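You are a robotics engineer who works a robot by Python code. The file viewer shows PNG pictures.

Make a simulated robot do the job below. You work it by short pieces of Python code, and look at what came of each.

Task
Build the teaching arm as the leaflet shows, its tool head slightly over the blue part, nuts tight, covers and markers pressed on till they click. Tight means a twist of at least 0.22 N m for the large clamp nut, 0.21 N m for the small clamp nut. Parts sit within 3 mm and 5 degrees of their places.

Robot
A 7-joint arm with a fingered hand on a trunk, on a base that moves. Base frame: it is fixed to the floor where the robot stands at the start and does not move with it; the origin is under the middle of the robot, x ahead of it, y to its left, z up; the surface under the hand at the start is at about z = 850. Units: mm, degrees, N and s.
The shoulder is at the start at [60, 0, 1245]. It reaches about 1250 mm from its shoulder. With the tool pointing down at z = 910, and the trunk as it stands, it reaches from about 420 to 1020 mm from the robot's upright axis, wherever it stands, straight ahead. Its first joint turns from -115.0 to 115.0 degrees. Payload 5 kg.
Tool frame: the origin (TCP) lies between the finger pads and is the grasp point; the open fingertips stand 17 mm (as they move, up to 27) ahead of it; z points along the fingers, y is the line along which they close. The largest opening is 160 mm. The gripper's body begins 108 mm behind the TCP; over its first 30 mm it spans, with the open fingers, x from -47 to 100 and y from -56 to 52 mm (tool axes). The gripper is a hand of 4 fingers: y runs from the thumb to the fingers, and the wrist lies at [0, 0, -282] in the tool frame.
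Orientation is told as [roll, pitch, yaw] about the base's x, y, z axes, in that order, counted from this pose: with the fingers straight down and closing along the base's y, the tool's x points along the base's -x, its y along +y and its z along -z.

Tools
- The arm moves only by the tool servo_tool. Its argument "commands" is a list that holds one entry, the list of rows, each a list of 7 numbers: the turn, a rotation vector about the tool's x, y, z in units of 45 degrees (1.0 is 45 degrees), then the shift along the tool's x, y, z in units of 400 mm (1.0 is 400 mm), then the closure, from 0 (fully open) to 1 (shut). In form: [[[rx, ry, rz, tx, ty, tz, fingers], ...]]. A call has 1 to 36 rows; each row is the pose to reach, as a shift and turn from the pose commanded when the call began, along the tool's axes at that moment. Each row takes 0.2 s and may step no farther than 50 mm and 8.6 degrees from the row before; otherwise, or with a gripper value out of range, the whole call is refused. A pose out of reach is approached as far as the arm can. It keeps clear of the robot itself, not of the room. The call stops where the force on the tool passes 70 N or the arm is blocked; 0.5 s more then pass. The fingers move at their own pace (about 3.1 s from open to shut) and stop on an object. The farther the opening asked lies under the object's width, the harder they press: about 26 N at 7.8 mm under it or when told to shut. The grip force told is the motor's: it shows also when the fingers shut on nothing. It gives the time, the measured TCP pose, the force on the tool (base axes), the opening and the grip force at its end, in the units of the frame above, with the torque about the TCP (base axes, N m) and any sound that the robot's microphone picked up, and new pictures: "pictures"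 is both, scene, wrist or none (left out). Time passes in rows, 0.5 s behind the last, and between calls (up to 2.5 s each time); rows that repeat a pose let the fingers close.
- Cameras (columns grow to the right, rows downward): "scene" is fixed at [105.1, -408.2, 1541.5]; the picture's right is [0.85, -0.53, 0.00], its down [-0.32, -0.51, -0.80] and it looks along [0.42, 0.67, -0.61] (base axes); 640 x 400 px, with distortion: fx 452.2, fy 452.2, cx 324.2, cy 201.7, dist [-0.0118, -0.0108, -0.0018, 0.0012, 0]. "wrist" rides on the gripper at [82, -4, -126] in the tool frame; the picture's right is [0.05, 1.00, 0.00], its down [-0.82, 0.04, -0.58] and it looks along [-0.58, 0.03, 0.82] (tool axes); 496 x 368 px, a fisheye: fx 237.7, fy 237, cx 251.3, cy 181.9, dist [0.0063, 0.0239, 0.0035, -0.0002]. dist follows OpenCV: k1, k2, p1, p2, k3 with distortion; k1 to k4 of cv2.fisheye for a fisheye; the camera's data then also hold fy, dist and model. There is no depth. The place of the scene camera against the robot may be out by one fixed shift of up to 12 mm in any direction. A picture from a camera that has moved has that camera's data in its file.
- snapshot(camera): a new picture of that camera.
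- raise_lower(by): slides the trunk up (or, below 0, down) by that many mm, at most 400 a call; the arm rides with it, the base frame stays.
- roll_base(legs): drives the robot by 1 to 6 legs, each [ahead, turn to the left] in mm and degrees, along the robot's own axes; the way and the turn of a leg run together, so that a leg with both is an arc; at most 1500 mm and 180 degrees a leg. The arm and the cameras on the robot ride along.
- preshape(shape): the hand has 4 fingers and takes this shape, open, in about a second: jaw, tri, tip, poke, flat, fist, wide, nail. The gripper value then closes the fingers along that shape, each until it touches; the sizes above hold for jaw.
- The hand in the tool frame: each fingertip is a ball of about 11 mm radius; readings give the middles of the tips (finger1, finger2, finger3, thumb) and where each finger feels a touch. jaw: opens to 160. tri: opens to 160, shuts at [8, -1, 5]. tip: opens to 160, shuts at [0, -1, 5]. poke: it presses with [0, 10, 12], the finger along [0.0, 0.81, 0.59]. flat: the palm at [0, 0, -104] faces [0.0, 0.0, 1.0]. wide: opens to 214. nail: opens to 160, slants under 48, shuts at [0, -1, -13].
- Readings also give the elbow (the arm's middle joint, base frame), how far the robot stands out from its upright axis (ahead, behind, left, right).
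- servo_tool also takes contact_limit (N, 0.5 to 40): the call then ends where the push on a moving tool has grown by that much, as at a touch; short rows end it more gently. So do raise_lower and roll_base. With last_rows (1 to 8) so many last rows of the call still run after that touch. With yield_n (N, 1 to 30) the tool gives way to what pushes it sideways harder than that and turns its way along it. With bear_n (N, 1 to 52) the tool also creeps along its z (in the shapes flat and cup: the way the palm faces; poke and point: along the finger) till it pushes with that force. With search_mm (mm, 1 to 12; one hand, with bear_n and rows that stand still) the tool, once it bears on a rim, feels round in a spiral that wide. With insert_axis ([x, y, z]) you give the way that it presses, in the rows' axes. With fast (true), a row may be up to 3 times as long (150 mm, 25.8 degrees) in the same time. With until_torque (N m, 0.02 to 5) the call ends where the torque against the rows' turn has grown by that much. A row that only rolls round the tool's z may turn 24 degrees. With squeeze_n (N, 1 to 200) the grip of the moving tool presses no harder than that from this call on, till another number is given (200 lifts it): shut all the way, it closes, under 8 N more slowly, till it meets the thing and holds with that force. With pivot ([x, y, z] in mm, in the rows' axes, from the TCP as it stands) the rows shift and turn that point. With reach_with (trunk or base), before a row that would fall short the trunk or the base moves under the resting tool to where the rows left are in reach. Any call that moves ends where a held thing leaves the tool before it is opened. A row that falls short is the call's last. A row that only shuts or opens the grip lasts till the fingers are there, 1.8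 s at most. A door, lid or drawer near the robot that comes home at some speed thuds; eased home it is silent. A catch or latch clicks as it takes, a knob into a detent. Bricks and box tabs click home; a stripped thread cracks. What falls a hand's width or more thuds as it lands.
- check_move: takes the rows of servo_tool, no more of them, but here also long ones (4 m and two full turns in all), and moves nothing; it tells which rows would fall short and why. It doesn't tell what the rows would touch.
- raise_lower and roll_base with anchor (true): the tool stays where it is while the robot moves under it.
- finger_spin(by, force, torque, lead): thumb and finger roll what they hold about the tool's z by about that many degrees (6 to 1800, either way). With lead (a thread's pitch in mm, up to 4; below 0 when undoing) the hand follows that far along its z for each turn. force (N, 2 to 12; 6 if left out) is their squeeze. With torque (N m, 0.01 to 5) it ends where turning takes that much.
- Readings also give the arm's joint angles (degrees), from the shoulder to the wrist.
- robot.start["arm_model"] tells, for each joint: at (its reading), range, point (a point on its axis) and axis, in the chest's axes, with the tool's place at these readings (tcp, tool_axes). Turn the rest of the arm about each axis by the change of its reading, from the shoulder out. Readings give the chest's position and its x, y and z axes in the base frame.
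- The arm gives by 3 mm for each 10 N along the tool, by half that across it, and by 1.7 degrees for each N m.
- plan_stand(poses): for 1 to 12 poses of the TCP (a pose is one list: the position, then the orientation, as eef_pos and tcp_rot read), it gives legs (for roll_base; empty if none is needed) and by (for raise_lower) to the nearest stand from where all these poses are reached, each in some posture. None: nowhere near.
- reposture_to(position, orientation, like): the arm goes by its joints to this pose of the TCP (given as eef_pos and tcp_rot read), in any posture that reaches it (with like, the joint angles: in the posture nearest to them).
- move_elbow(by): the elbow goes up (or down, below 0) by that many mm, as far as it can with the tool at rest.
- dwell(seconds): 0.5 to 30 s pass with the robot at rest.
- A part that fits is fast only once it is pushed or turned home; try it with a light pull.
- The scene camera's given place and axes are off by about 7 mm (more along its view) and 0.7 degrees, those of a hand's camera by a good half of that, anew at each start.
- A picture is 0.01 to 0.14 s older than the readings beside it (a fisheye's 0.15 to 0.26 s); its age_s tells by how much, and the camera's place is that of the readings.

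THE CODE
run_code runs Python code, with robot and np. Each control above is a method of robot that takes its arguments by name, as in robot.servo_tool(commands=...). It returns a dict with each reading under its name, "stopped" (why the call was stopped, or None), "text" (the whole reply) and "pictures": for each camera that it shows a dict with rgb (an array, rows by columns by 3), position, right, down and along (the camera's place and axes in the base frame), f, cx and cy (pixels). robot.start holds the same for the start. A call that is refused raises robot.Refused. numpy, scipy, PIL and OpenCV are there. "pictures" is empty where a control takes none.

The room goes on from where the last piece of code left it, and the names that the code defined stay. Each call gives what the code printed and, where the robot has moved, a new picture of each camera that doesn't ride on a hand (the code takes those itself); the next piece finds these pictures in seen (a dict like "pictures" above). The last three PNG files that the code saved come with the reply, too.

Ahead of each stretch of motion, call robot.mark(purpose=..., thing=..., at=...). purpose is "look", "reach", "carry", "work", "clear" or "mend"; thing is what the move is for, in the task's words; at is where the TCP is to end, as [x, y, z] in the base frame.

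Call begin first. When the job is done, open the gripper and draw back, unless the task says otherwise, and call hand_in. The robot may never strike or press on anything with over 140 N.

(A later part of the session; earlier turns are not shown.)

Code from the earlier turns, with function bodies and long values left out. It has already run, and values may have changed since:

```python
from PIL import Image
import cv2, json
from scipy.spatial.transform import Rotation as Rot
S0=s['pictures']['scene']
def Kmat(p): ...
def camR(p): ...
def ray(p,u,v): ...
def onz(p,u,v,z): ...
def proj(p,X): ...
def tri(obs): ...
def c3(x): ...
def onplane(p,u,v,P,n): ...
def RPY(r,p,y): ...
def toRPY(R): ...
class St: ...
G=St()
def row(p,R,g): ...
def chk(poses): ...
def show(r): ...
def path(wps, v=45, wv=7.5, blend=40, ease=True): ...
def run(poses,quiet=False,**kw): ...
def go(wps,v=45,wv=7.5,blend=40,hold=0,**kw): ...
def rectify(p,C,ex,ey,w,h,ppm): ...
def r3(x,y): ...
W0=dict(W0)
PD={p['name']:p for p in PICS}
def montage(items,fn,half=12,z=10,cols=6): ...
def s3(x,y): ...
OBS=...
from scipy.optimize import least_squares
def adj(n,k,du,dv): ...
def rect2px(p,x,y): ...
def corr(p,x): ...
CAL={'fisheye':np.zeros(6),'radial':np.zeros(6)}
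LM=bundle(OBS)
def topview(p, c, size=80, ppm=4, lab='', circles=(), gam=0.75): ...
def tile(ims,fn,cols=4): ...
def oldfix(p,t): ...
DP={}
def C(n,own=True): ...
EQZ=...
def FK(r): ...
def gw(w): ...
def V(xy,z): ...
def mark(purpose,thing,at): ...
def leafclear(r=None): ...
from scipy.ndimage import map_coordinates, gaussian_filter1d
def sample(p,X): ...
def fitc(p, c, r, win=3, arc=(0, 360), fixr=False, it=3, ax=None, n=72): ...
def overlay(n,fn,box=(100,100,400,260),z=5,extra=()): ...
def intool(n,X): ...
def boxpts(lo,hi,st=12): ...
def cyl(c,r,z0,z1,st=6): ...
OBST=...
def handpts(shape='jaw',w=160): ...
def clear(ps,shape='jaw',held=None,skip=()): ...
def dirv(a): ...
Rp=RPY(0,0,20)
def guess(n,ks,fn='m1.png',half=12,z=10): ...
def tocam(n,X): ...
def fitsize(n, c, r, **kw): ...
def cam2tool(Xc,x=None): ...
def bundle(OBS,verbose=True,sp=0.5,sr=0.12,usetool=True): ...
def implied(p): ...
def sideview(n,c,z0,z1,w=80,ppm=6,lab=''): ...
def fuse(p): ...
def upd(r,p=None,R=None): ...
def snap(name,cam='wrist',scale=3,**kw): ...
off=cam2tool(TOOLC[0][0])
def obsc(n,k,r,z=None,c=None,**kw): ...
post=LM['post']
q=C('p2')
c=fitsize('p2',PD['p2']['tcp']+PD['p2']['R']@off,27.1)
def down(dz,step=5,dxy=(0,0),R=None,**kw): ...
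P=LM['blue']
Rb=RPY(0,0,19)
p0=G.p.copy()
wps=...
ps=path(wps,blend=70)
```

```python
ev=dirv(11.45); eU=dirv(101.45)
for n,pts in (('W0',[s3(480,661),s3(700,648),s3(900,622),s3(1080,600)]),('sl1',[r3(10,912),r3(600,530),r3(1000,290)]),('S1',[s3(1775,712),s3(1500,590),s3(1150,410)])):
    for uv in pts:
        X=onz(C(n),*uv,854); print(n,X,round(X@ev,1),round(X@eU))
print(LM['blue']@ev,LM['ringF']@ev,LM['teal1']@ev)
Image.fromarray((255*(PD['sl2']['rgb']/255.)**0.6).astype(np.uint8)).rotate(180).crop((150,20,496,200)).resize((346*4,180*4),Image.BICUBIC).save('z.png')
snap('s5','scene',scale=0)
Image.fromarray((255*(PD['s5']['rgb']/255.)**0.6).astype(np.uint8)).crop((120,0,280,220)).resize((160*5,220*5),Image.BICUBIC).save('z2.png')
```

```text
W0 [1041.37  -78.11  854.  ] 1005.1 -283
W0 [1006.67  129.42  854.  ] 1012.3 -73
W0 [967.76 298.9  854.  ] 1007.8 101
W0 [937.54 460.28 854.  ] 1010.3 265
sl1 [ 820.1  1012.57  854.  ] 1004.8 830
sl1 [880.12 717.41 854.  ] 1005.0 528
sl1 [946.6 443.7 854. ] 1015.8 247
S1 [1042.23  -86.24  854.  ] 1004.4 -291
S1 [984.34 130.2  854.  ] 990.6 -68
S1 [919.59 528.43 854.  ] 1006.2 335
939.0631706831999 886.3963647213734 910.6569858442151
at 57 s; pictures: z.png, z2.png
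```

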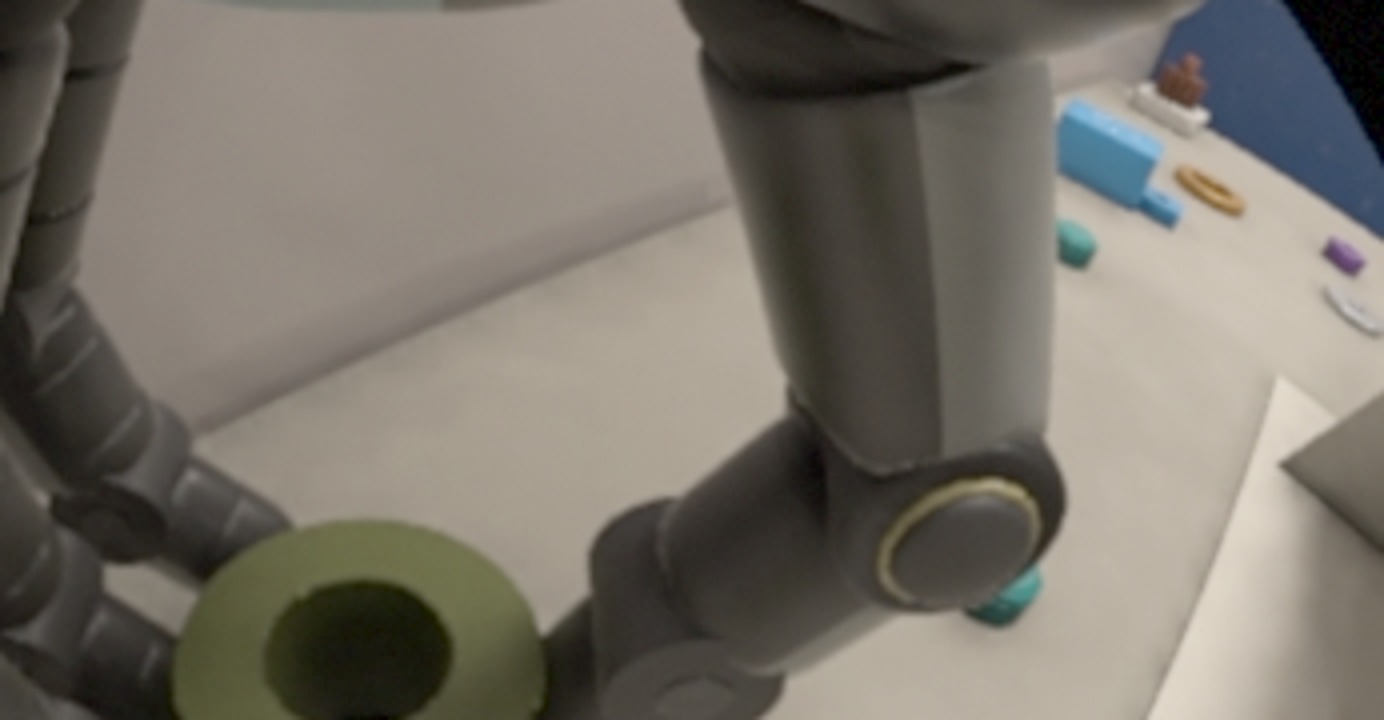

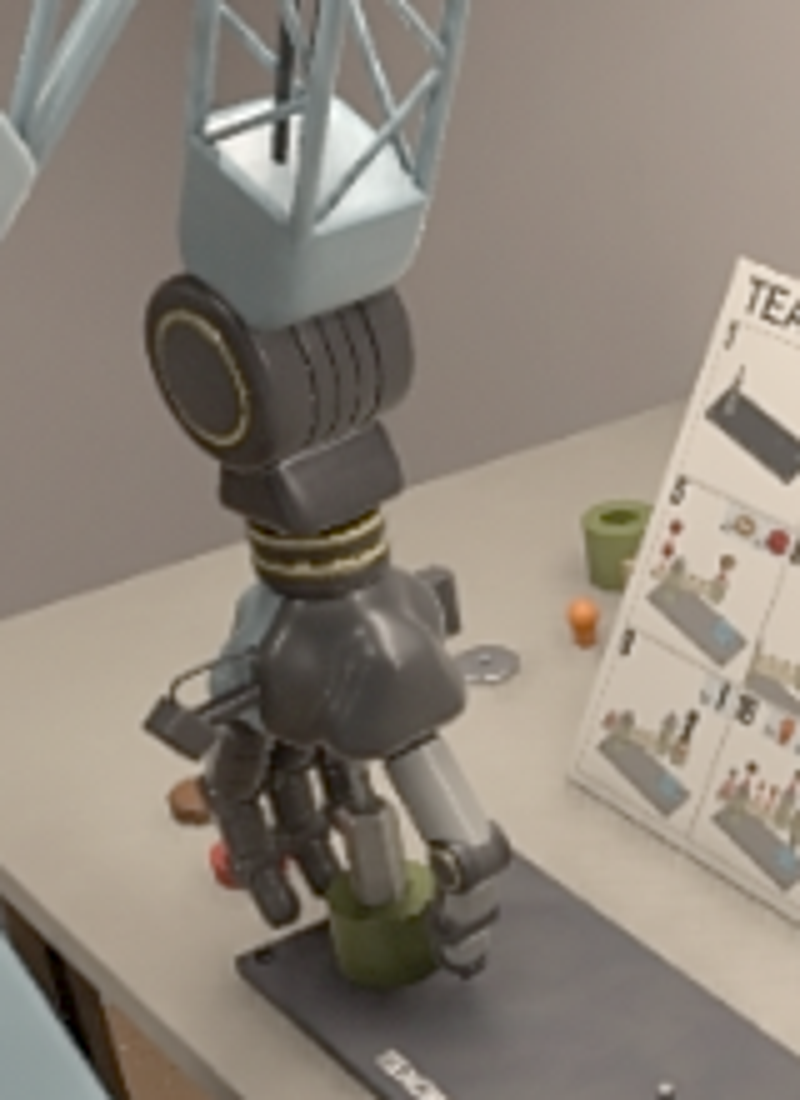

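```python
def toolcam(q,tcp,R):
    o=dict(q); o['position']=R.T@(q['position']-tcp)
    for k in('right','down','along'): o[k]=R.T@q[k]
    return o
Image.fromarray((255*(S0['rgb']/255.)**0.6).astype(np.uint8)).crop((350,0,480,100)).resize((130*7,100*7),Image.BICUBIC).save('z.png')
a=toolcam(corr(S0,CAL['radial']),W0['tcp'],W0['R']); b=toolcam(C('s5'),G.mp,G.mR)
print('bracket',tri([(a,*s3(1366,20)),(b,120+(452+.5)/5-.5,(572+.5)/5-.5)]))
print('cam',tri([(a,*s3(1143,85)),(b,120+(180+.5)/5-.5,(725+.5)/5-.5)]))
# room corner line
def line2(q,uv): d=ray(q,*uv); return q['position'][:2],d[:2]/np.linalg.norm(d[:2])
Ls=[line2(C('S1'),s3(533,300)),line2(C('S1'),s3(498,130)),line2(C('p1'),r3(20,222)),line2(C('p1'),r3(150,395)),line2(C('p2'),r3(20,162)),line2(C('p2'),r3(135,350))]
print(Ls)
A=sum(np.eye(2)-np.outer(d,d) for o,d in Ls); bb=sum((np.eye(2)-np.outer(d,d))@o for o,d in Ls); X=np.linalg.solve(A,bb); print(X,X@ev[:2],X@eU[:2])
```

```text
bracket (array([ -69.3 ,   -1.05, -155.1 ]), [0.6515261651748343, 0.651526165174907])
cam (array([  81.44,    6.03, -139.3 ]), [0.5645378969759774, 0.5645378969760256])
[(array([ 113.25, -410.98]), array([0.22, 0.97])), (array([ 113.25, -410.98]), array([0.22, 0.97])), (array([314.7 , 519.43]), array([0.24, 0.97])), (array([314.7 , 519.43]), array([0.26, 0.97])), (array([263.16, 497.46]), array([0.27, 0.96])), (array([263.16, 497.46]), array([0.27, 0.96]))]
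[ 562.84 1542.  ] 857.7419946369093 1399.579439337415
at 57 s; pictures: z.png
```

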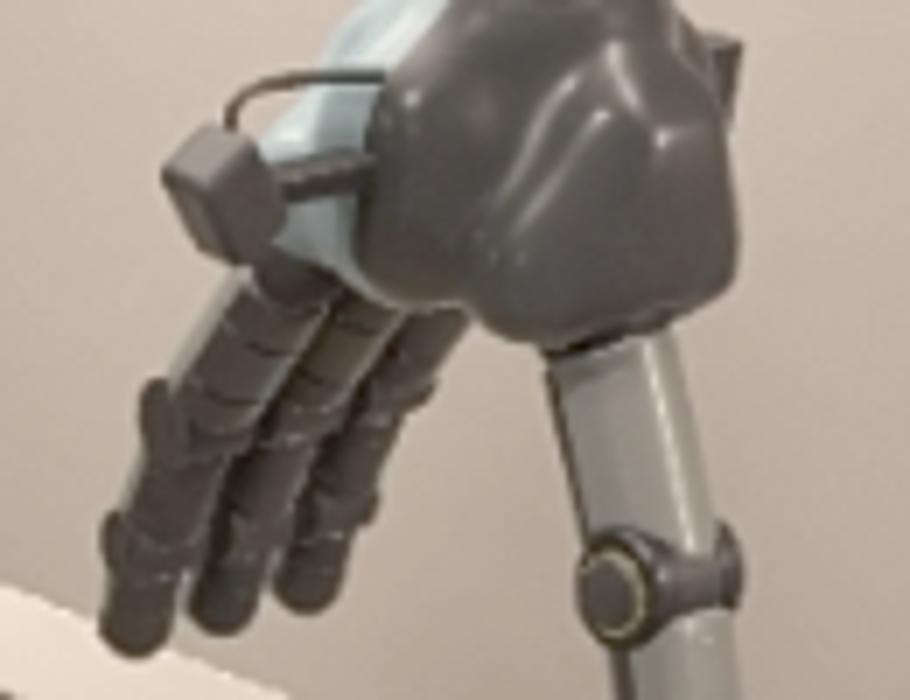

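```python
_hp=handpts
def handpts(shape='jaw',w=160): return np.r_[_hp(shape,w),boxpts([-72,-15,-165],[-50,15,-125])]
OBST['wall']=np.array([ev*1005+eU*u+[0,0,z] for u in np.arange(-250,900,15) for z in np.arange(860,1500,15)])
OBST['post']=np.r_[cyl(LM['post'],12,866,986),cyl(LM['post'],27,866,906)]
Rb=RPY(0,-7,19); H=V(P,942)-dirv(19)*6
wps=[(V(p0,1060),Rp,gw(76)),([510,240,1135],RPY(0,-3,19),gw(76)),([720,130,1135],Rb,gw(76)),(V(H,1030)-dirv(19)*12,Rb,gw(76)),(H,Rb,gw(72))]
ps=path(wps,blend=70); print(len(ps),clear(ps[3:]))
mark('reach','blue part',V(P,880))
r=run(ps); print(G.mp-H)
snap('b1')
tile([topview(C('b1'),P,size=120,ppm=6),topview(C('b1'),V(P,864),size=120,ppm=6)],'t1.png')
```

```text
24 {'leaflet': 47, 'post': 46, 'tool': 120, 'wall': 15}
t 62.6 pos [908.1, 213.5, 942.5] rot [0.1, -6.6, 19.1] F [-0.3, -0.1, 0.1] T [0.03, -0.01, 0.01] w 71.0 gf 0.1 stop None
    fingertips: [[30.0, 46.9, 6.7], [0.2, 46.9, 6.6], [-29.2, 46.0, 7.2], [-0.4, -48.6, 4.7]]
    joint angles: [21.1, 64.3, 35.8, 68.2, -38.5, 52.2, -85.9]
    joints allow a turn about the tool's z of: [310.0, -100.0]
[ 0.07 -1.47  1.34]
at 63 s; pictures: scene, b1.png, t1.png
```

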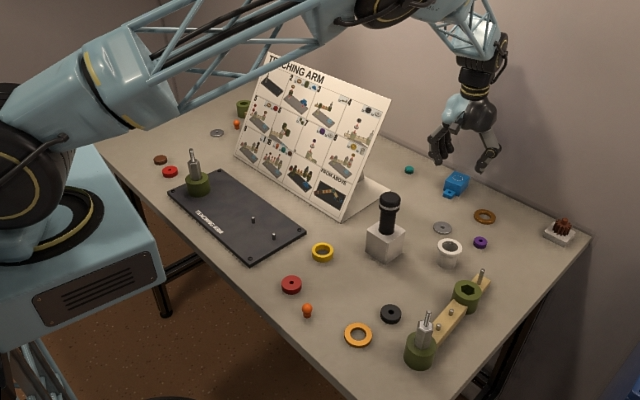

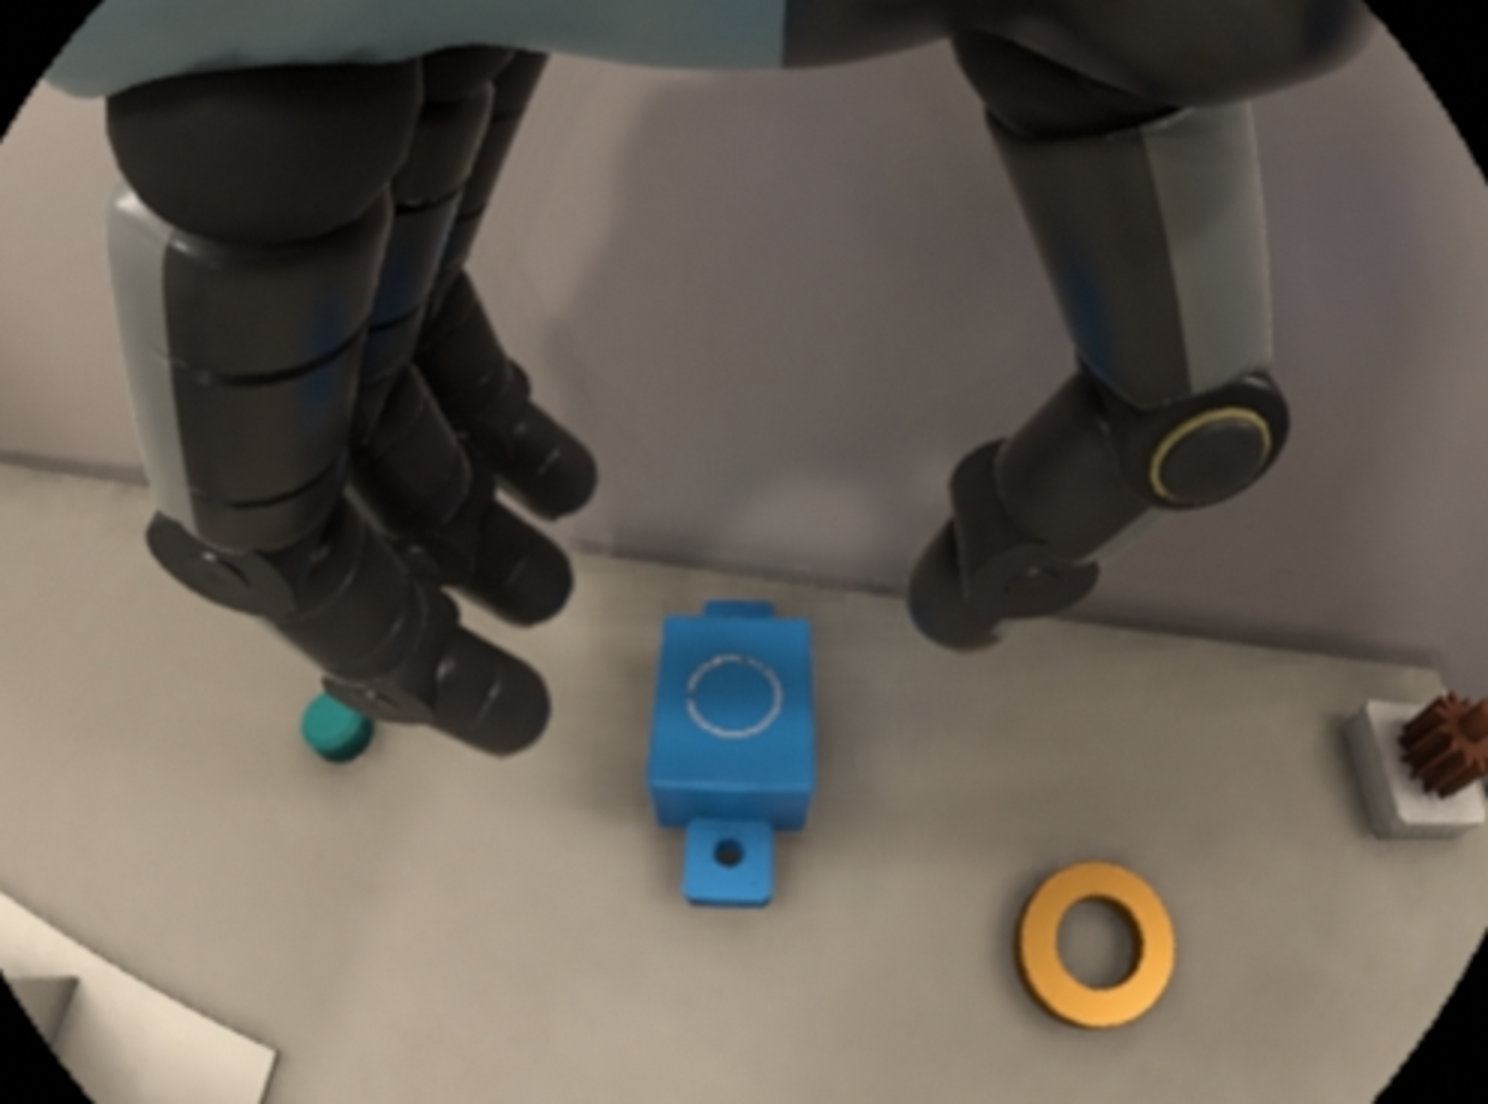

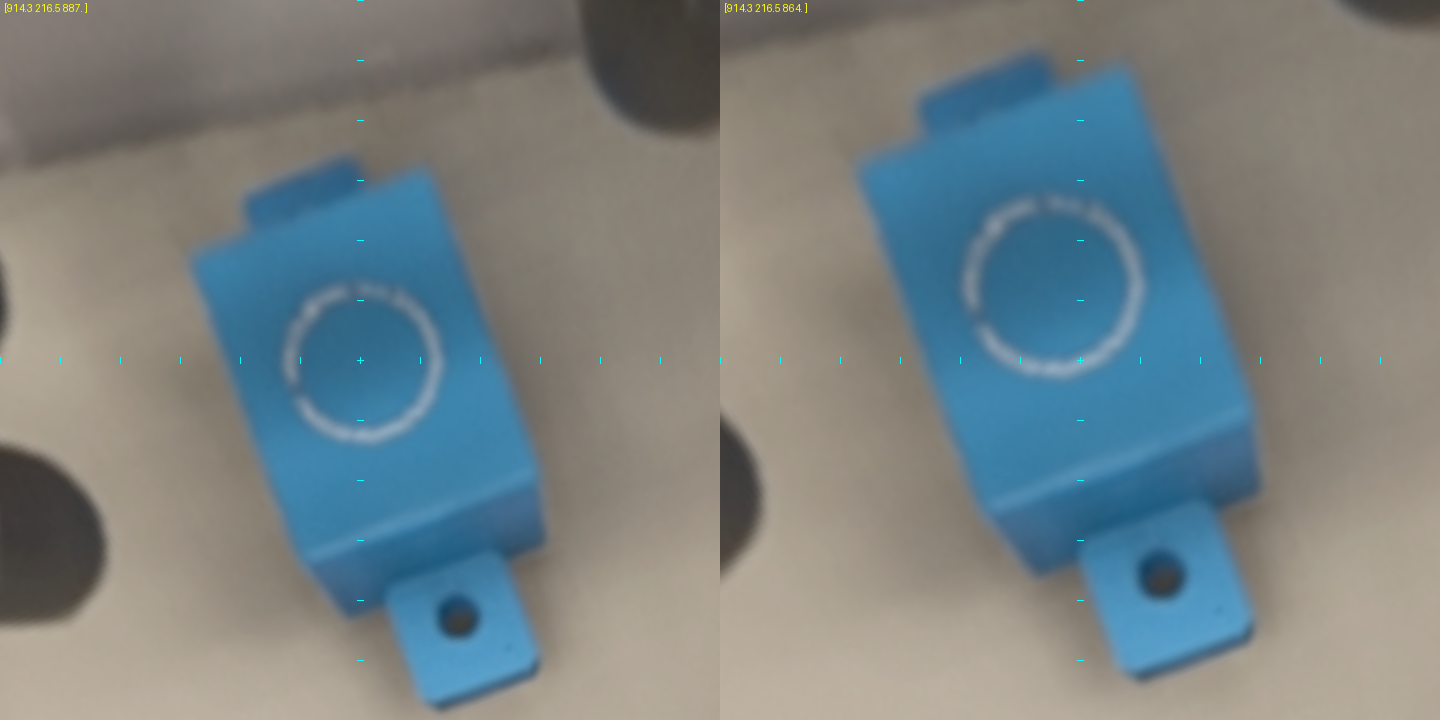

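```python
def fitline_ring(n,c,r):
    q=C(n); an=np.radians(np.arange(0,360,5)); U=np.c_[np.cos(an),np.sin(an),0*an]; rr=r+np.arange(-2.5,2.5,0.1)
    I=sample(q,np.array(c)+U[:,None]*rr[None,:,None])[...,0]; j=gaussian_filter1d(I,2,axis=1).argmax(1); pts=U[:,:2]*rr[j][:,None]
    o=least_squares(lambda x:np.linalg.norm(pts-x[:2],axis=1)-x[2],[0,0,r],loss='cauchy',f_scale=.25); return np.array(c)+[o.x[0],o.x[1],0],o.x[2]
cb,rb=fitline_ring('b1',P,12.3); print(cb,rb); OBS['b1']={'blue':tuple(proj(C('b1'),cb)[0])}
print(obsc('b1','bluehole',4,c=np.array([878.5,203,864.]),win=1.5))
print(obsc('b1','ringF',14,win=2.5,arc=(100,260)),fitc(C('b1'),LM['ringF'],25,arc=(-70,110)))
LM.update(bundle(OBS,verbose=['post','blue','bluehole','ringF'],sp=0.4,sr=0.05))
d=LM['blue']-LM['bluehole']; print(np.degrees(np.arctan2(d[1],d[0])),np.linalg.norm(d[:2]))
P=onz(C('b1',own=False),*OBS['b1']['blue'],LM['blue'][2]); Rb=RPY(0,-7,20); T=V(P,879)-dirv(20)*0.7+dirv(110)*-1
ps=path([(V(T,905),Rb,gw(66)),(T,Rb,gw(62))],v=30)+[(T,Rb,gw(52)),(T,Rb,gw(20))]
r=run(ps,squeeze_n=15); print(G.mp-T)
snap('b2')
```

```text
[913.84 216.   886.99] 12.167375111911726
(array([878.35, 202.88, 864.  ]), 4.05, 0.06)
(array([887.46,  92.18, 858.89]), 14.37, 0.02) (array([887.25,  91.93, 858.89]), 24.89, 0.09)
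cost 58.43397952652904 wrist [ 1.19 -1.46  2.36 -0.   -0.03 -0.24] [0.66 0.95 0.96 0.08 0.05 0.05]
scene [ 8.52  3.69  3.24 -0.13  0.15 -0.73] [1.71 2.46 1.49 0.12 0.08 0.07]
old [-0.06  0.62  0.06] [0.61 0.77 0.05]
tool [array([  0.85,   4.17, -10.87])]
ringF [886.57  92.7  858.87] [0.69 0.74 1.31] {'S1': 0.1, 'W0': 0.5, 'L1': 0.4, 'sl1': 0.1, 'sl2': 0.2, 'b1': 0.3}
blue [912.69 215.95 888.04] [1.21 0.82 2.08] {'S1': 0.2, 'W0': 0.7, 'b1': 0.2}
bluehole [877.95 203.32 862.81] [0.82 0.73 1.8 ] {'S1': 0.3, 'W0': 0.1, 'b1': 0.1}
post [336.56 530.03 985.81] [0.62 0.66 1.24] {'S1': 0.3, 'B1': 0.4, 'B2': 0.3, 'p1': 0.1, 'p2': 0.2, 'p3': 0.1}
19.9803239417243 36.95975961149551
t 65.4 pos [912.9, 214.2, 877.8] rot [0.0, -7.1, 19.8] F [0.6, 0.4, 0.7] T [0.02, 0.0, -0.03] w 39.9 gf 15.3 stop None
    mean force: [-0.08, 0.19, 0.32]
    fingertips: [[30.4, 29.9, 6.3], [0.5, 30.2, 6.2], [-30.3, 31.0, 6.0], [-0.1, -31.7, 3.6]]
    touch: [[28.2, 21.4, 7.4], [-0.1, 21.7, 5.7], [-28.7, 21.4, 6.7], [0.2, -22.5, 3.9]]
    joint angles: [19.9, 68.9, 33.8, 67.0, -39.9, 47.8, -86.1]
    joints allow a turn about the tool's z of: [310.0, -90.0]
[ 0.03 -0.18 -0.95]
at 65 s; pictures: scene, b2.png
```

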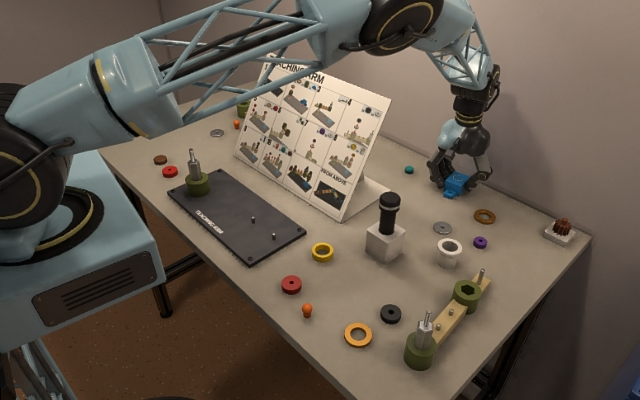

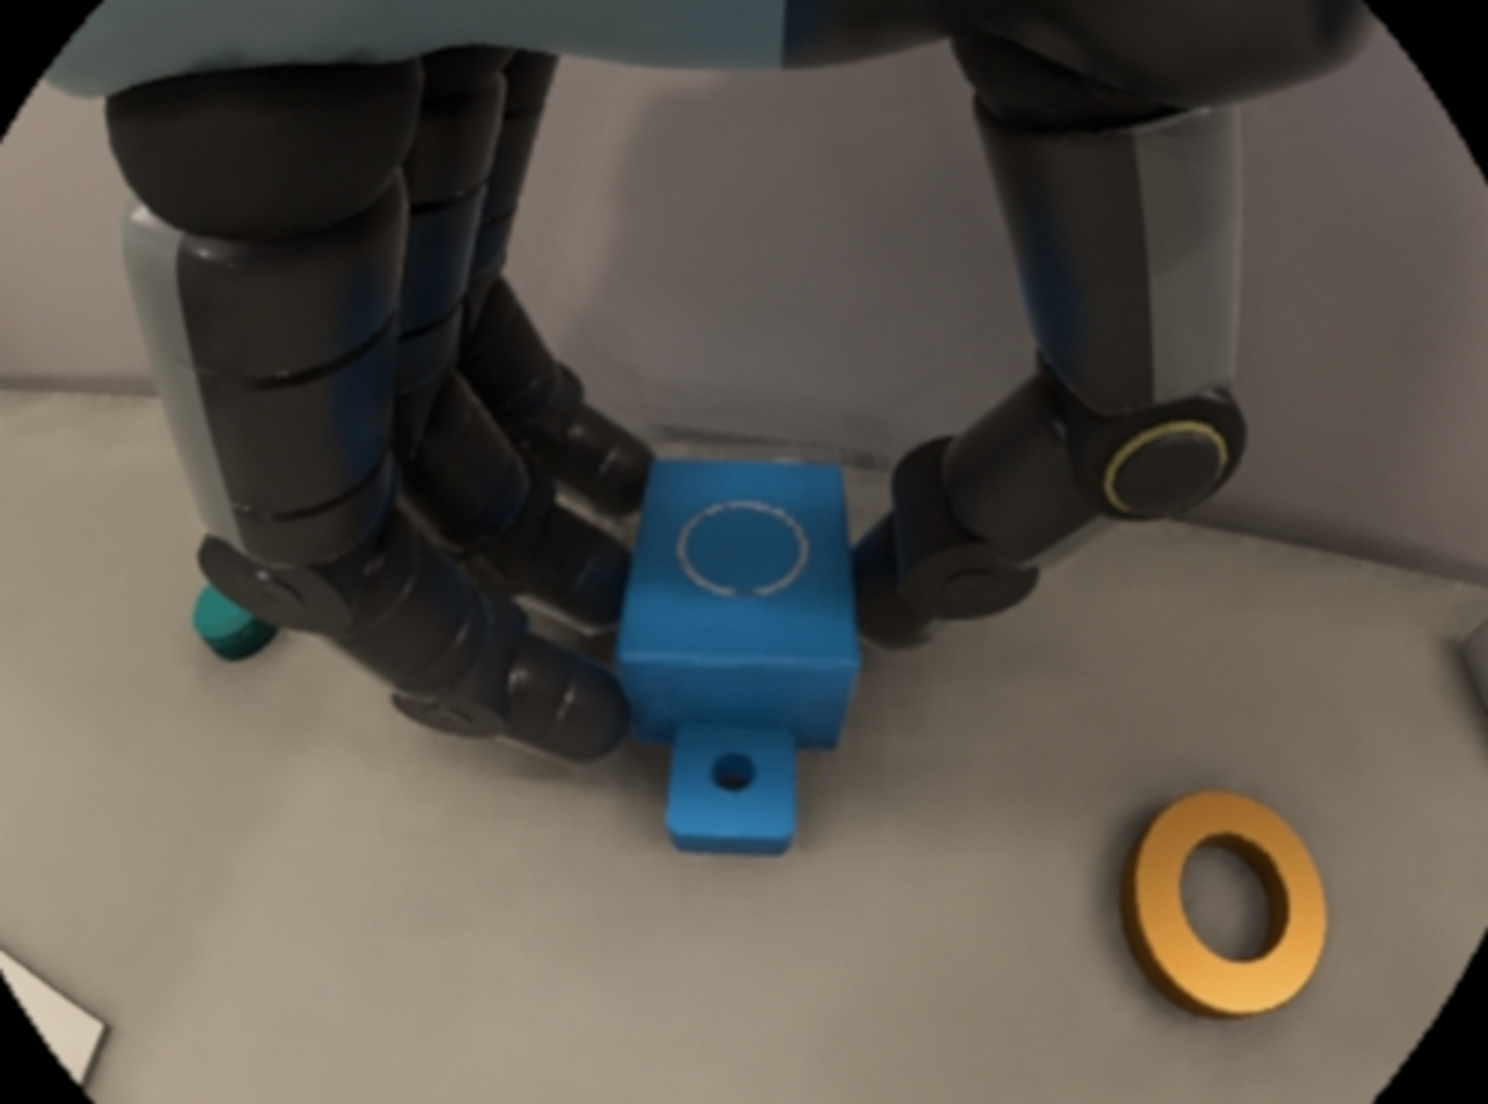

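```python
def fitedge(q,a,b,win=2,n=30):
    # straight edge near the 3D segment a-b on a level plane; returns point and direction
    a=np.array(a,float);b=np.array(b,float); d=(b-a)/np.linalg.norm(b-a); nn=np.array([-d[1],d[0],0]); t=np.linspace(0,1,n); rr=np.arange(-win-.6,win+.61,.1)
    I=sample(q,a+t[:,None,None]*(b-a)+rr[None,:,None]*nn); g=np.linalg.norm(gaussian_filter1d(I,2,axis=1,order=1,mode='nearest'),axis=2)[:,6:-6]; o=rr[6:-6][g.argmax(1)]
    s_=(t-.5)*np.linalg.norm(b-a); x=least_squares(lambda x:x[0]+x[1]*s_-o,[0,0],loss='cauchy',f_scale=.2).x
    return (a+b)/2+x[0]*nn, float(np.degrees(np.arctan2(d[1],d[0])+np.arctan(x[1])))
print(obsc('b2','ringF',14.3,win=2.5,arc=(100,260)),fitc(C('b2'),LM['ringF'],25,arc=(-70,110)))
for z in (885,887,889):
  for n,px in (('b1',r3(734,696)),('b2',r3(743,547))):
    q=C(n); c,rr=fitline_ring(n,onz(q,*px,z),12.2); u=dirv(20); v_=dirv(110)
    e1=fitedge(q,c-u*23+v_*21.5,c+u*23+v_*21.5); e2=fitedge(q,c-u*23-v_*21.5,c+u*23-v_*21.5)
    print(z,n,c,round(rr,2),'w',round((e1[0]-e2[0])@v_,2),'mid',(e1[0]+e2[0])/2,round(e1[1],1),round(e2[1],1))
for z in (862,864):
  for n,px in (('b1',r3(729,853)),('b2',r3(733,772))):
    q=C(n); print(z,n,fitc(q,onz(q,*px,z),4,win=1))
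```

```text
(array([886.94,  91.91, 858.87]), 14.47, 0.01) (array([886.61,  91.71, 858.87]), 25.03, 0.08)
885 b1 [914.22 216.66 885.  ] 12.3 w 43.38 mid [914.25 216.59 885.  ] 20.0 20.5
885 b2 [914.93 215.25 885.  ] 12.36 w 43.54 mid [914.92 215.28 885.  ] 20.3 20.2
887 b1 [913.1  216.23 887.  ] 12.15 w 42.87 mid [913.13 216.16 887.  ] 20.0 20.5
887 b2 [913.18 214.56 887.  ] 12.13 w 42.69 mid [913.17 214.59 887.  ] 20.4 20.3
889 b1 [912.   215.79 889.  ] 12.01 w 42.36 mid [912.02 215.73 889.  ] 20.0 20.5
889 b2 [911.41 213.88 889.  ] 11.89 w 41.85 mid [911.4  213.89 889.  ] 20.4 20.3
862 b1 (array([878.28, 203.38, 862.  ]), 4.08, 0.06)
862 b2 (array([878.69, 201.75, 862.  ]), 4.19, 0.07)
864 b1 (array([877.68, 203.13, 864.  ]), 4.04, 0.07)
864 b2 (array([877.81, 201.4 , 864.  ]), 4.13, 0.07)
at 65 s; pictures: none, as the robot has not moved
```

```python
def Rz(a): return Rot.from_euler('z',a,degrees=True).as_matrix()
pb=PD['b2']; cB=np.array([913.5,214.7,854.]); 
relB=cB-pb['tcp']; 
mid=(LM['pin1']+LM['pin2'])/2; dl=(101.55-180)-20.35
RB=Rz(dl)@pb['R']; TB=V(mid,866.2)-Rz(dl)@relB; print(TB,toRPY(RB))
heldB=(boxpts([-54,-22,0],[54,22,32],8)@Rz(20.35).T+relB)@pb['R']
g=G.g; p0=G.p.copy()
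wps=[(p0+[-4,-1,50],G.R,g),([860,170,1060],Rz(-10)@pb['R'],g),([690,110,1100],Rz(-45)@pb['R'],g),([480,230,1050],Rz(-85)@pb['R'],g),(TB+[0,0,70],RB,g),(TB+[0,0,18],RB,g)]
ps=path(wps,blend=60); print(len(ps),clear(ps,held=heldB))
mark('carry','blue part',TB)
r=run(ps); print(G.mp-TB,toRPY(G.mR)-toRPY(RB))
snap('b3')
```

```text
[409.76 311.71 889.93] [ -0.01  -7.24 -78.95]
21 {'leaflet': 55, 'post': 105, 'tool': 47, 'wall': 13}
t 70.1 pos [410.3, 313.2, 908.1] rot [0.1, -7.4, -79.1] F [-1.0, 1.2, -0.9] T [0.04, 0.0, 0.0] w 39.9 gf 14.7 stop None
    fingertips: [[30.4, 29.9, 6.3], [0.5, 30.2, 6.2], [-30.7, 30.8, 6.2], [-0.1, -31.7, 3.6]]
    touch: [[27.6, 22.1, 6.7], [-0.5, 22.0, 5.5], [-27.9, 22.4, 5.9], [0.2, -22.4, 3.5]]
    joint angles: [-20.5, 33.3, 0.2, 140.1, -41.1, 10.9, 55.0]
    joints allow a turn about the tool's z of: [230.0, -260.0]
[-0.19  1.6  18.12] [ 0.14 -0.05 -0.13]
at 70 s; pictures: scene, b3.png
```

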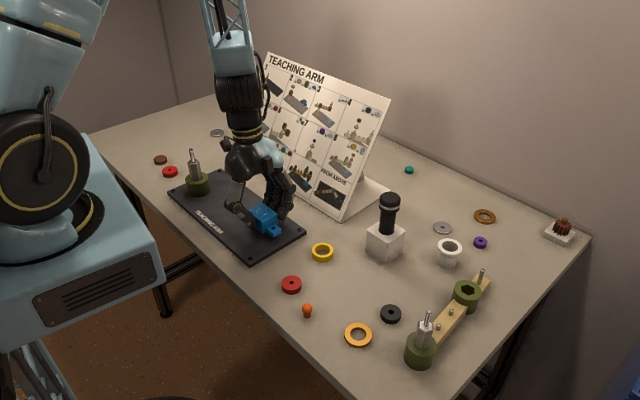

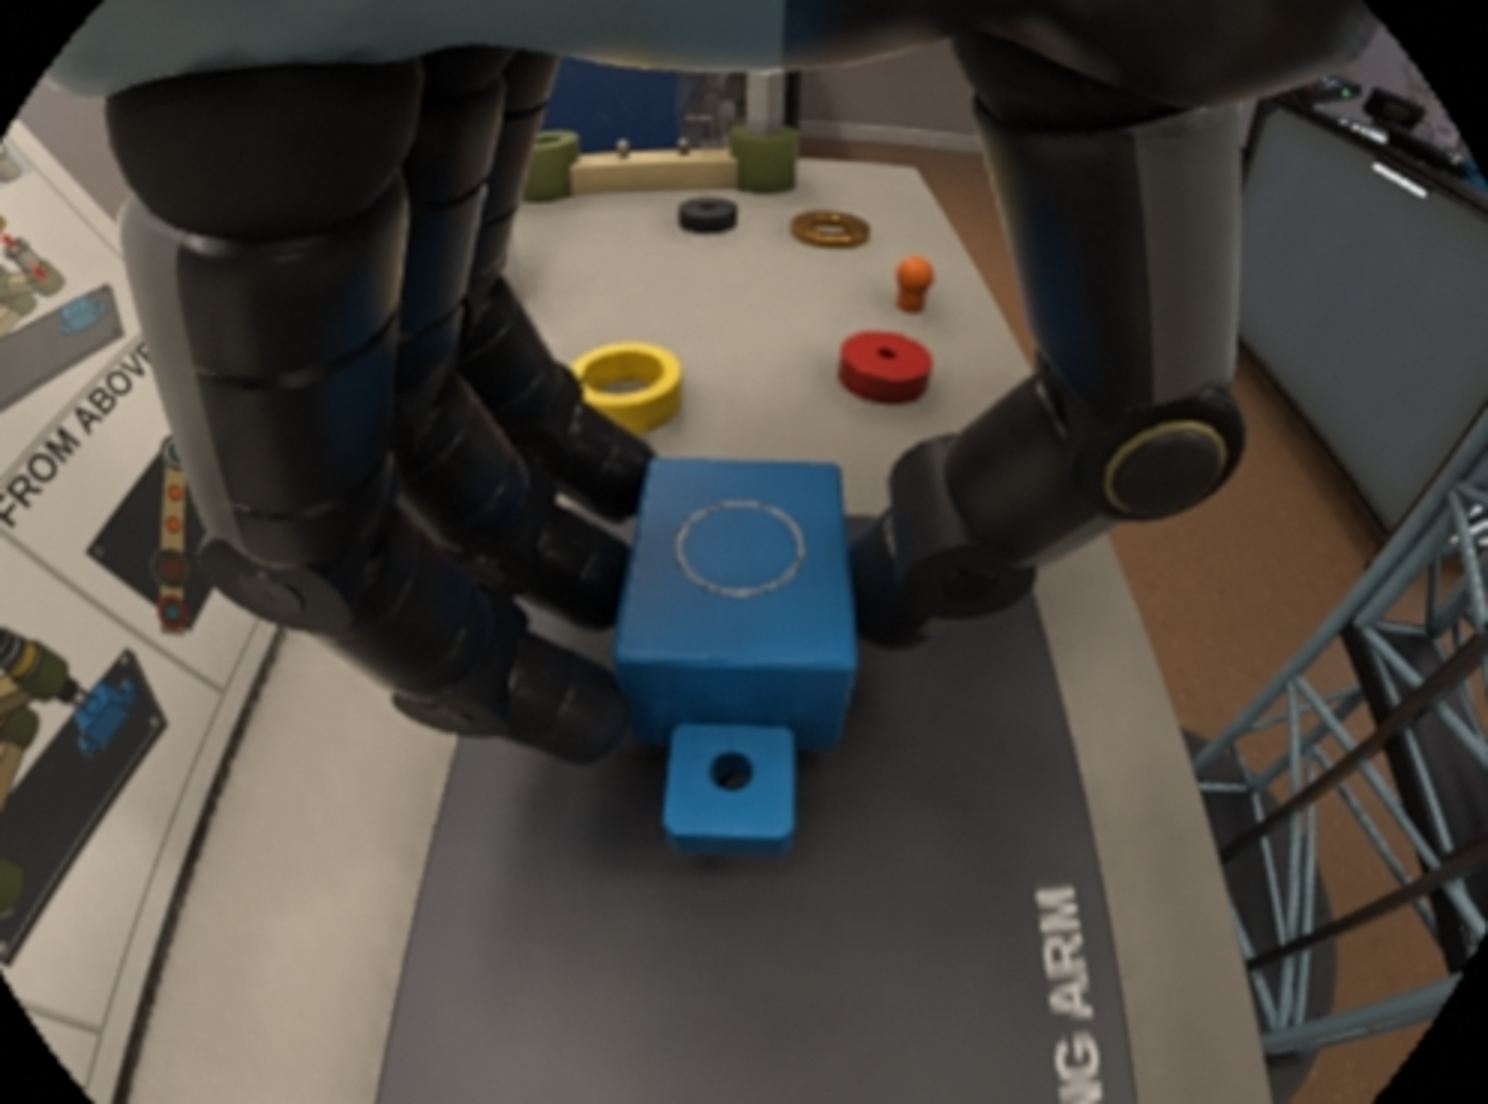

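```python
def match(nref,n,c,size=30,ppm=4,srch=6,ex=None,ey=None):
    # where the level patch at c (as seen in nref) appears in picture n; returns world offset
    ex=np.array([0,-1.,0]) if ex is None else ex; ey=np.array([-1.,0,0]) if ey is None else ey
    A=cv2.cvtColor(rectify(C(nref),c,ex,ey,size,size,ppm),cv2.COLOR_RGB2GRAY).astype(np.float32); B=cv2.cvtColor(rectify(C(n),c,ex,ey,size+2*srch,size+2*srch,ppm),cv2.COLOR_RGB2GRAY).astype(np.float32)
    M=cv2.matchTemplate(B,A,cv2.TM_CCOEFF_NORMED); j,i=np.unravel_index(M.argmax(),M.shape)
    def sub(a,b,c_): return 0.5*(a-c_)/(a-2*b+c_)
    di=sub(*M[j,i-1:i+2]) if 0<i<M.shape[1]-1 else 0; dj=sub(*M[j-1:j+2,i]) if 0<j<M.shape[0]-1 else 0
    return ((i+di)/ppm-srch)*ex+((j+dj)/ppm-srch)*ey,float(M.max())
ZP=866.2
tc=onz(C('p3'),*r3(1290,897),ZP); print(tc); LM['txt']=tc
for n in('p1','p2','p3','b3','S1'):
    o,sc_=match('p3',n,tc,size=26); print(n,o,sc_)
    if sc_>0.7: OBS.setdefault(n,{})['txt']=tuple(proj(C(n),tc+o)[0])
print(obsc('b3','red2',3.9,win=2.5),obsc('b3','yellow',15.5,win=2.5,arc=(-180,-30)))
OBS['b3'].update({'or2':r3(914.5,274),'nut':r3(707,206),'ringN':r3(830,224.5),'upin1':r3(623,144),'upin2':r3(684,141.5)})
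snap('s6','scene',scale=0)
montage([(PD['b3'],*uv,k) for k,uv in OBS['b3'].items()]+[(PD['s6'],*proj(C('s6'),LM['pin2'])[0],'pin2')],'m1.png')
EQZ.append(('sc1','txt'))
LM.update(bundle(OBS,verbose=['post','pin1','pin2','txt','red2','yellow','or2','nut','ringN','upin1','upin2'],sp=0.4,sr=0.05)); print(DP['b3'])
```

```text
[321.38 374.4  866.2 ]
p1 [ 0.89 -1.29  0.  ] 0.849463939666748
p2 [ 0.43 -0.71  0.  ] 0.9906030297279358
p3 [-0. -0.  0.] 0.9999999403953552
b3 [ 0.86 -1.16  0.  ] 0.943993330001831
S1 [-0.23 -3.07  0.  ] 0.9037441611289978
(array([386.67, 142.65, 866.32]), 3.78, 0.18) (array([486.52, 188.12, 868.32]), 16.02, 0.13)
cost 68.38754276291078 wrist [ 1.4  -1.99  2.35 -0.03 -0.   -0.21] [0.41 0.87 0.91 0.06 0.04 0.04]
scene [ 7.83  4.75  3.47 -0.1   0.18 -0.76] [1.5  2.1  1.38 0.1  0.07 0.07]
old [-0.54  0.97  0.01] [0.55 0.71 0.05]
tool [array([  1.24,   4.41, -10.61])]
upin1 [593.54 -87.05 885.47] [0.68 0.69 1.24] {'S1': 0.2, 'W0': 0.1, 'b3': 0.2}
upin2 [550.94 -99.66 885.4 ] [0.7  0.71 1.24] {'S1': 0.3, 'W0': 0.5, 'b3': 0.2}
red2 [387.27 139.91 865.08] [0.52 0.76 1.24] {'S1': 0.0, 'B1': 0.2, 'b3': 0.1}
yellow [487.91 186.13 867.27] [0.51 0.69 1.25] {'S1': 0.5, 'B1': 0.3, 'B2': 0.3, 'p1': 0.4, 'b3': 0.2}
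ringN [433.09 -24.1  858.31] [0.64 0.79 1.22] {'S1': 0.1, 'B1': 0.1, 'b3': 0.1}
nut [510.93 -19.47 863.61] [0.66 0.77 1.28] {'S1': 0.0, 'B1': 0.3, 'b3': 0.2}
or2 [378.82  63.39 870.82] [0.58 0.81 1.24] {'S1': 0.0, 'B1': 0.3, 'b3': 0.2}
post [336.24 530.2  985.25] [0.4  0.42 1.2 ] {'S1': 0.3, 'B1': 0.3, 'B2': 0.4, 'p1': 0.1, 'p2': 0.2, 'p3': 0.2}
pin1 [401.89 348.01 878.35] [0.44 0.48 1.25] {'S1': 0.3, 'B1': 0.2, 'B2': 0.3, 'p1': 0.1, 'p2': 0.1, 'p3': 0.0}
pin2 [417.12 273.67 878.18] [0.49 0.6  1.26] {'S1': 0.2, 'B1': 0.6, 'p1': 0.2, 'p2': 0.3}
txt [321.67 373.08 864.18] [0.39 0.39 1.29] {'S1': 0.2, 'p1': 0.3, 'p2': 0.1, 'p3': 0.3, 'b3': 0.1}
[ 0.13  0.32 -0.32 -0.03  0.03 -0.04]
at 70 s; pictures: m1.png
```

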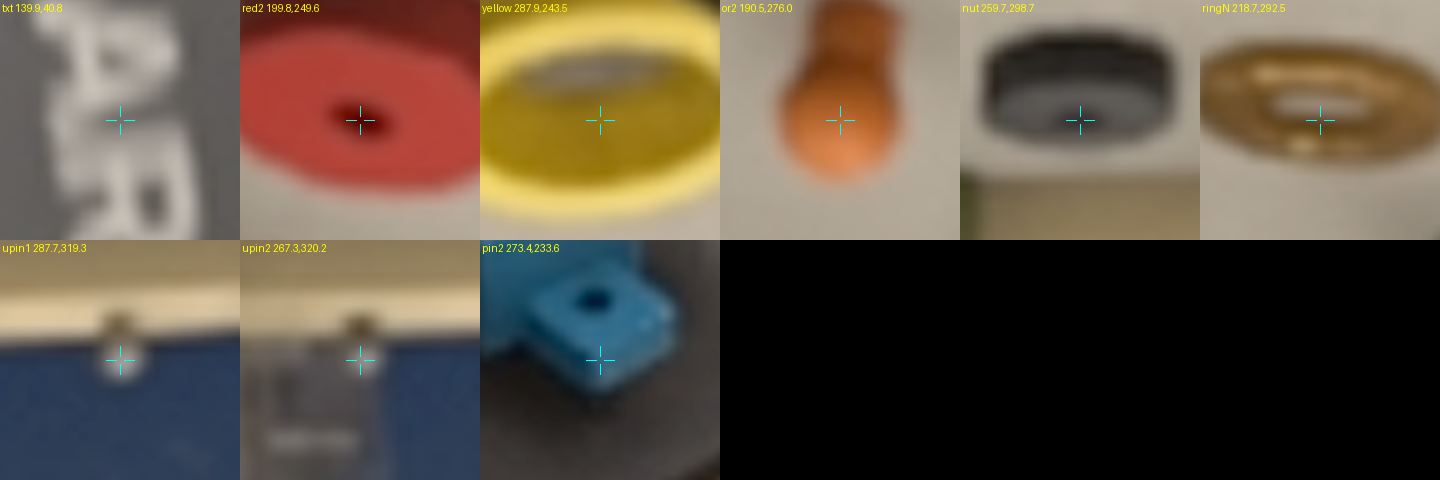

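```python
EQZ.pop()
LM.update(bundle(OBS,verbose=['post','pin1','pin2','txt','sc1','washL','washR'],sp=0.4,sr=0.05))
def bluefit(n,z,a,px):
    q=C(n); u=dirv(a); v_=dirv(a+90)
    for i in range(2):
        c,rr=fitline_ring(n,onz(q,*px,z),12.2)
        e1=fitedge(q,c-u*23+v_*21.5,c+u*23+v_*21.5); e2=fitedge(q,c-u*23-v_*21.5,c+u*23-v_*21.5); w_=(e1[0]-e2[0])@v_
        z=q['position'][2]+(z-q['position'][2])*42.95/w_
    return (e1[0]+e2[0])/2,(e1[1]+e2[1])/2,w_
cb,ab,w_=bluefit('b3',916,-78.5,r3(740,547)); print(cb,ab,w_)
h=fitc(C('b3'),onz(C('b3'),*r3(731,771),cb[2]-22.5),4,win=1); print(h,'pin1',LM['pin1'],'mid',(LM['pin1']+LM['pin2'])/2)
print('far hole by scene',onz(C('s6'),272.9,227.6,cb[2]-22.5),'pred',2*cb-h[0],LM['pin2'])
d=LM['pin2']-LM['pin1']; print(np.degrees(np.arctan2(d[1],d[0])))
```

```text
cost 66.32730373052216 wrist [ 1.59 -2.02  2.46 -0.03 -0.02 -0.21] [0.42 0.87 0.91 0.06 0.04 0.04]
scene [ 7.77  4.92  3.71 -0.09  0.18 -0.75] [1.5  2.11 1.39 0.1  0.07 0.07]
old [-0.54  0.87  0.02] [0.55 0.71 0.05]
tool [array([  1.21,   4.58, -10.51])]
washR [771.56 115.63 856.32] [0.57 0.59 1.18] {'S1': 0.2, 'W0': 0.1, 'L1': 0.3, 'sl1': 0.1, 'p1': 0.1, 'sl2': 0.2, 'p2': 0.6}
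washL [490.19 807.61 856.51] [0.57 0.6  1.2 ] {'S1': 0.3, 'B1': 0.2, 'L2': 0.2, 'B2': 0.0}
post [336.22 530.38 985.16] [0.4  0.42 1.2 ] {'S1': 0.4, 'B1': 0.3, 'B2': 0.4, 'p1': 0.1, 'p2': 0.2, 'p3': 0.2}
pin1 [401.88 348.12 878.25] [0.44 0.49 1.25] {'S1': 0.3, 'B1': 0.2, 'B2': 0.3, 'p1': 0.1, 'p2': 0.1, 'p3': 0.0}
pin2 [417.11 273.77 878.08] [0.49 0.6  1.26] {'S1': 0.2, 'B1': 0.6, 'p1': 0.2, 'p2': 0.3}
sc1 [280.34 562.45 865.12] [0.41 0.46 1.25] {'S1': 0.6, 'B1': 0.2, 'B2': 0.3, 'p1': 0.2, 'p2': 0.1, 'p3': 0.1}
txt [321.73 372.95 863.56] [0.39 0.39 1.32] {'S1': 0.3, 'p1': 0.3, 'p2': 0.1, 'p3': 0.2, 'b3': 0.1}
[410.64 312.85 916.65] -78.7677753374324 42.96585478186653
(array([402.93, 350.37, 894.15]), 4.06, 0.01) pin1 [401.88 348.12 878.25] mid [409.49 310.95 878.17]
far hole by scene [417.45 274.94 894.15] pred [418.34 275.32 939.15] [417.11 273.77 878.08]
-78.42037642913537
at 70 s; pictures: none, as the robot has not moved
```

```python
p0=G.p.copy(); Rn=Rz(0.3)@G.R; dxy=np.array([-0.9,-1.9,0])
ps=[(p0+dxy-[0,0,1.5],Rn,G.g),(p0+dxy-[0,0,3],Rn,G.g)]+[(p0+dxy-[0,0,z],Rn,G.g) for z in np.arange(5,25.1,2.5)]
r=run(ps,contact_limit=5); print(G.mp-p0)
snap('b4')
```

```text
t 72.6 pos [409.7, 311.5, 888.3] rot [0.2, -7.2, -78.6] F [-0.6, 0.5, 2.0] T [-0.02, -0.07, -0.03] w 40.0 gf 14.8 stop stopped in row 10: the force on the tool changed by as much as was asked; the commanded pose now lies on the row's line, as far along as the tool got
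    fingertips: [[30.4, 29.9, 6.3], [0.5, 30.2, 6.2], [-30.7, 30.8, 6.2], [-0.1, -31.7, 3.6]]
    touch: [[28.1, 22.3, 5.9], [0.4, 21.9, 5.7], [-28.7, 22.3, 5.8], [0.0, -21.7, 4.0]]
    joint angles: [-23.7, 36.0, -3.5, 140.0, -42.3, 7.5, 56.1]
    joints allow a turn about the tool's z of: [230.0, -260.0]
    stopped in row 10: the force on the tool changed by as much as was asked; the commanded pose now lies on the row's line, as far along as the tool got
[ -0.39  -2.49 -18.81]
at 73 s; pictures: scene, b4.png
```

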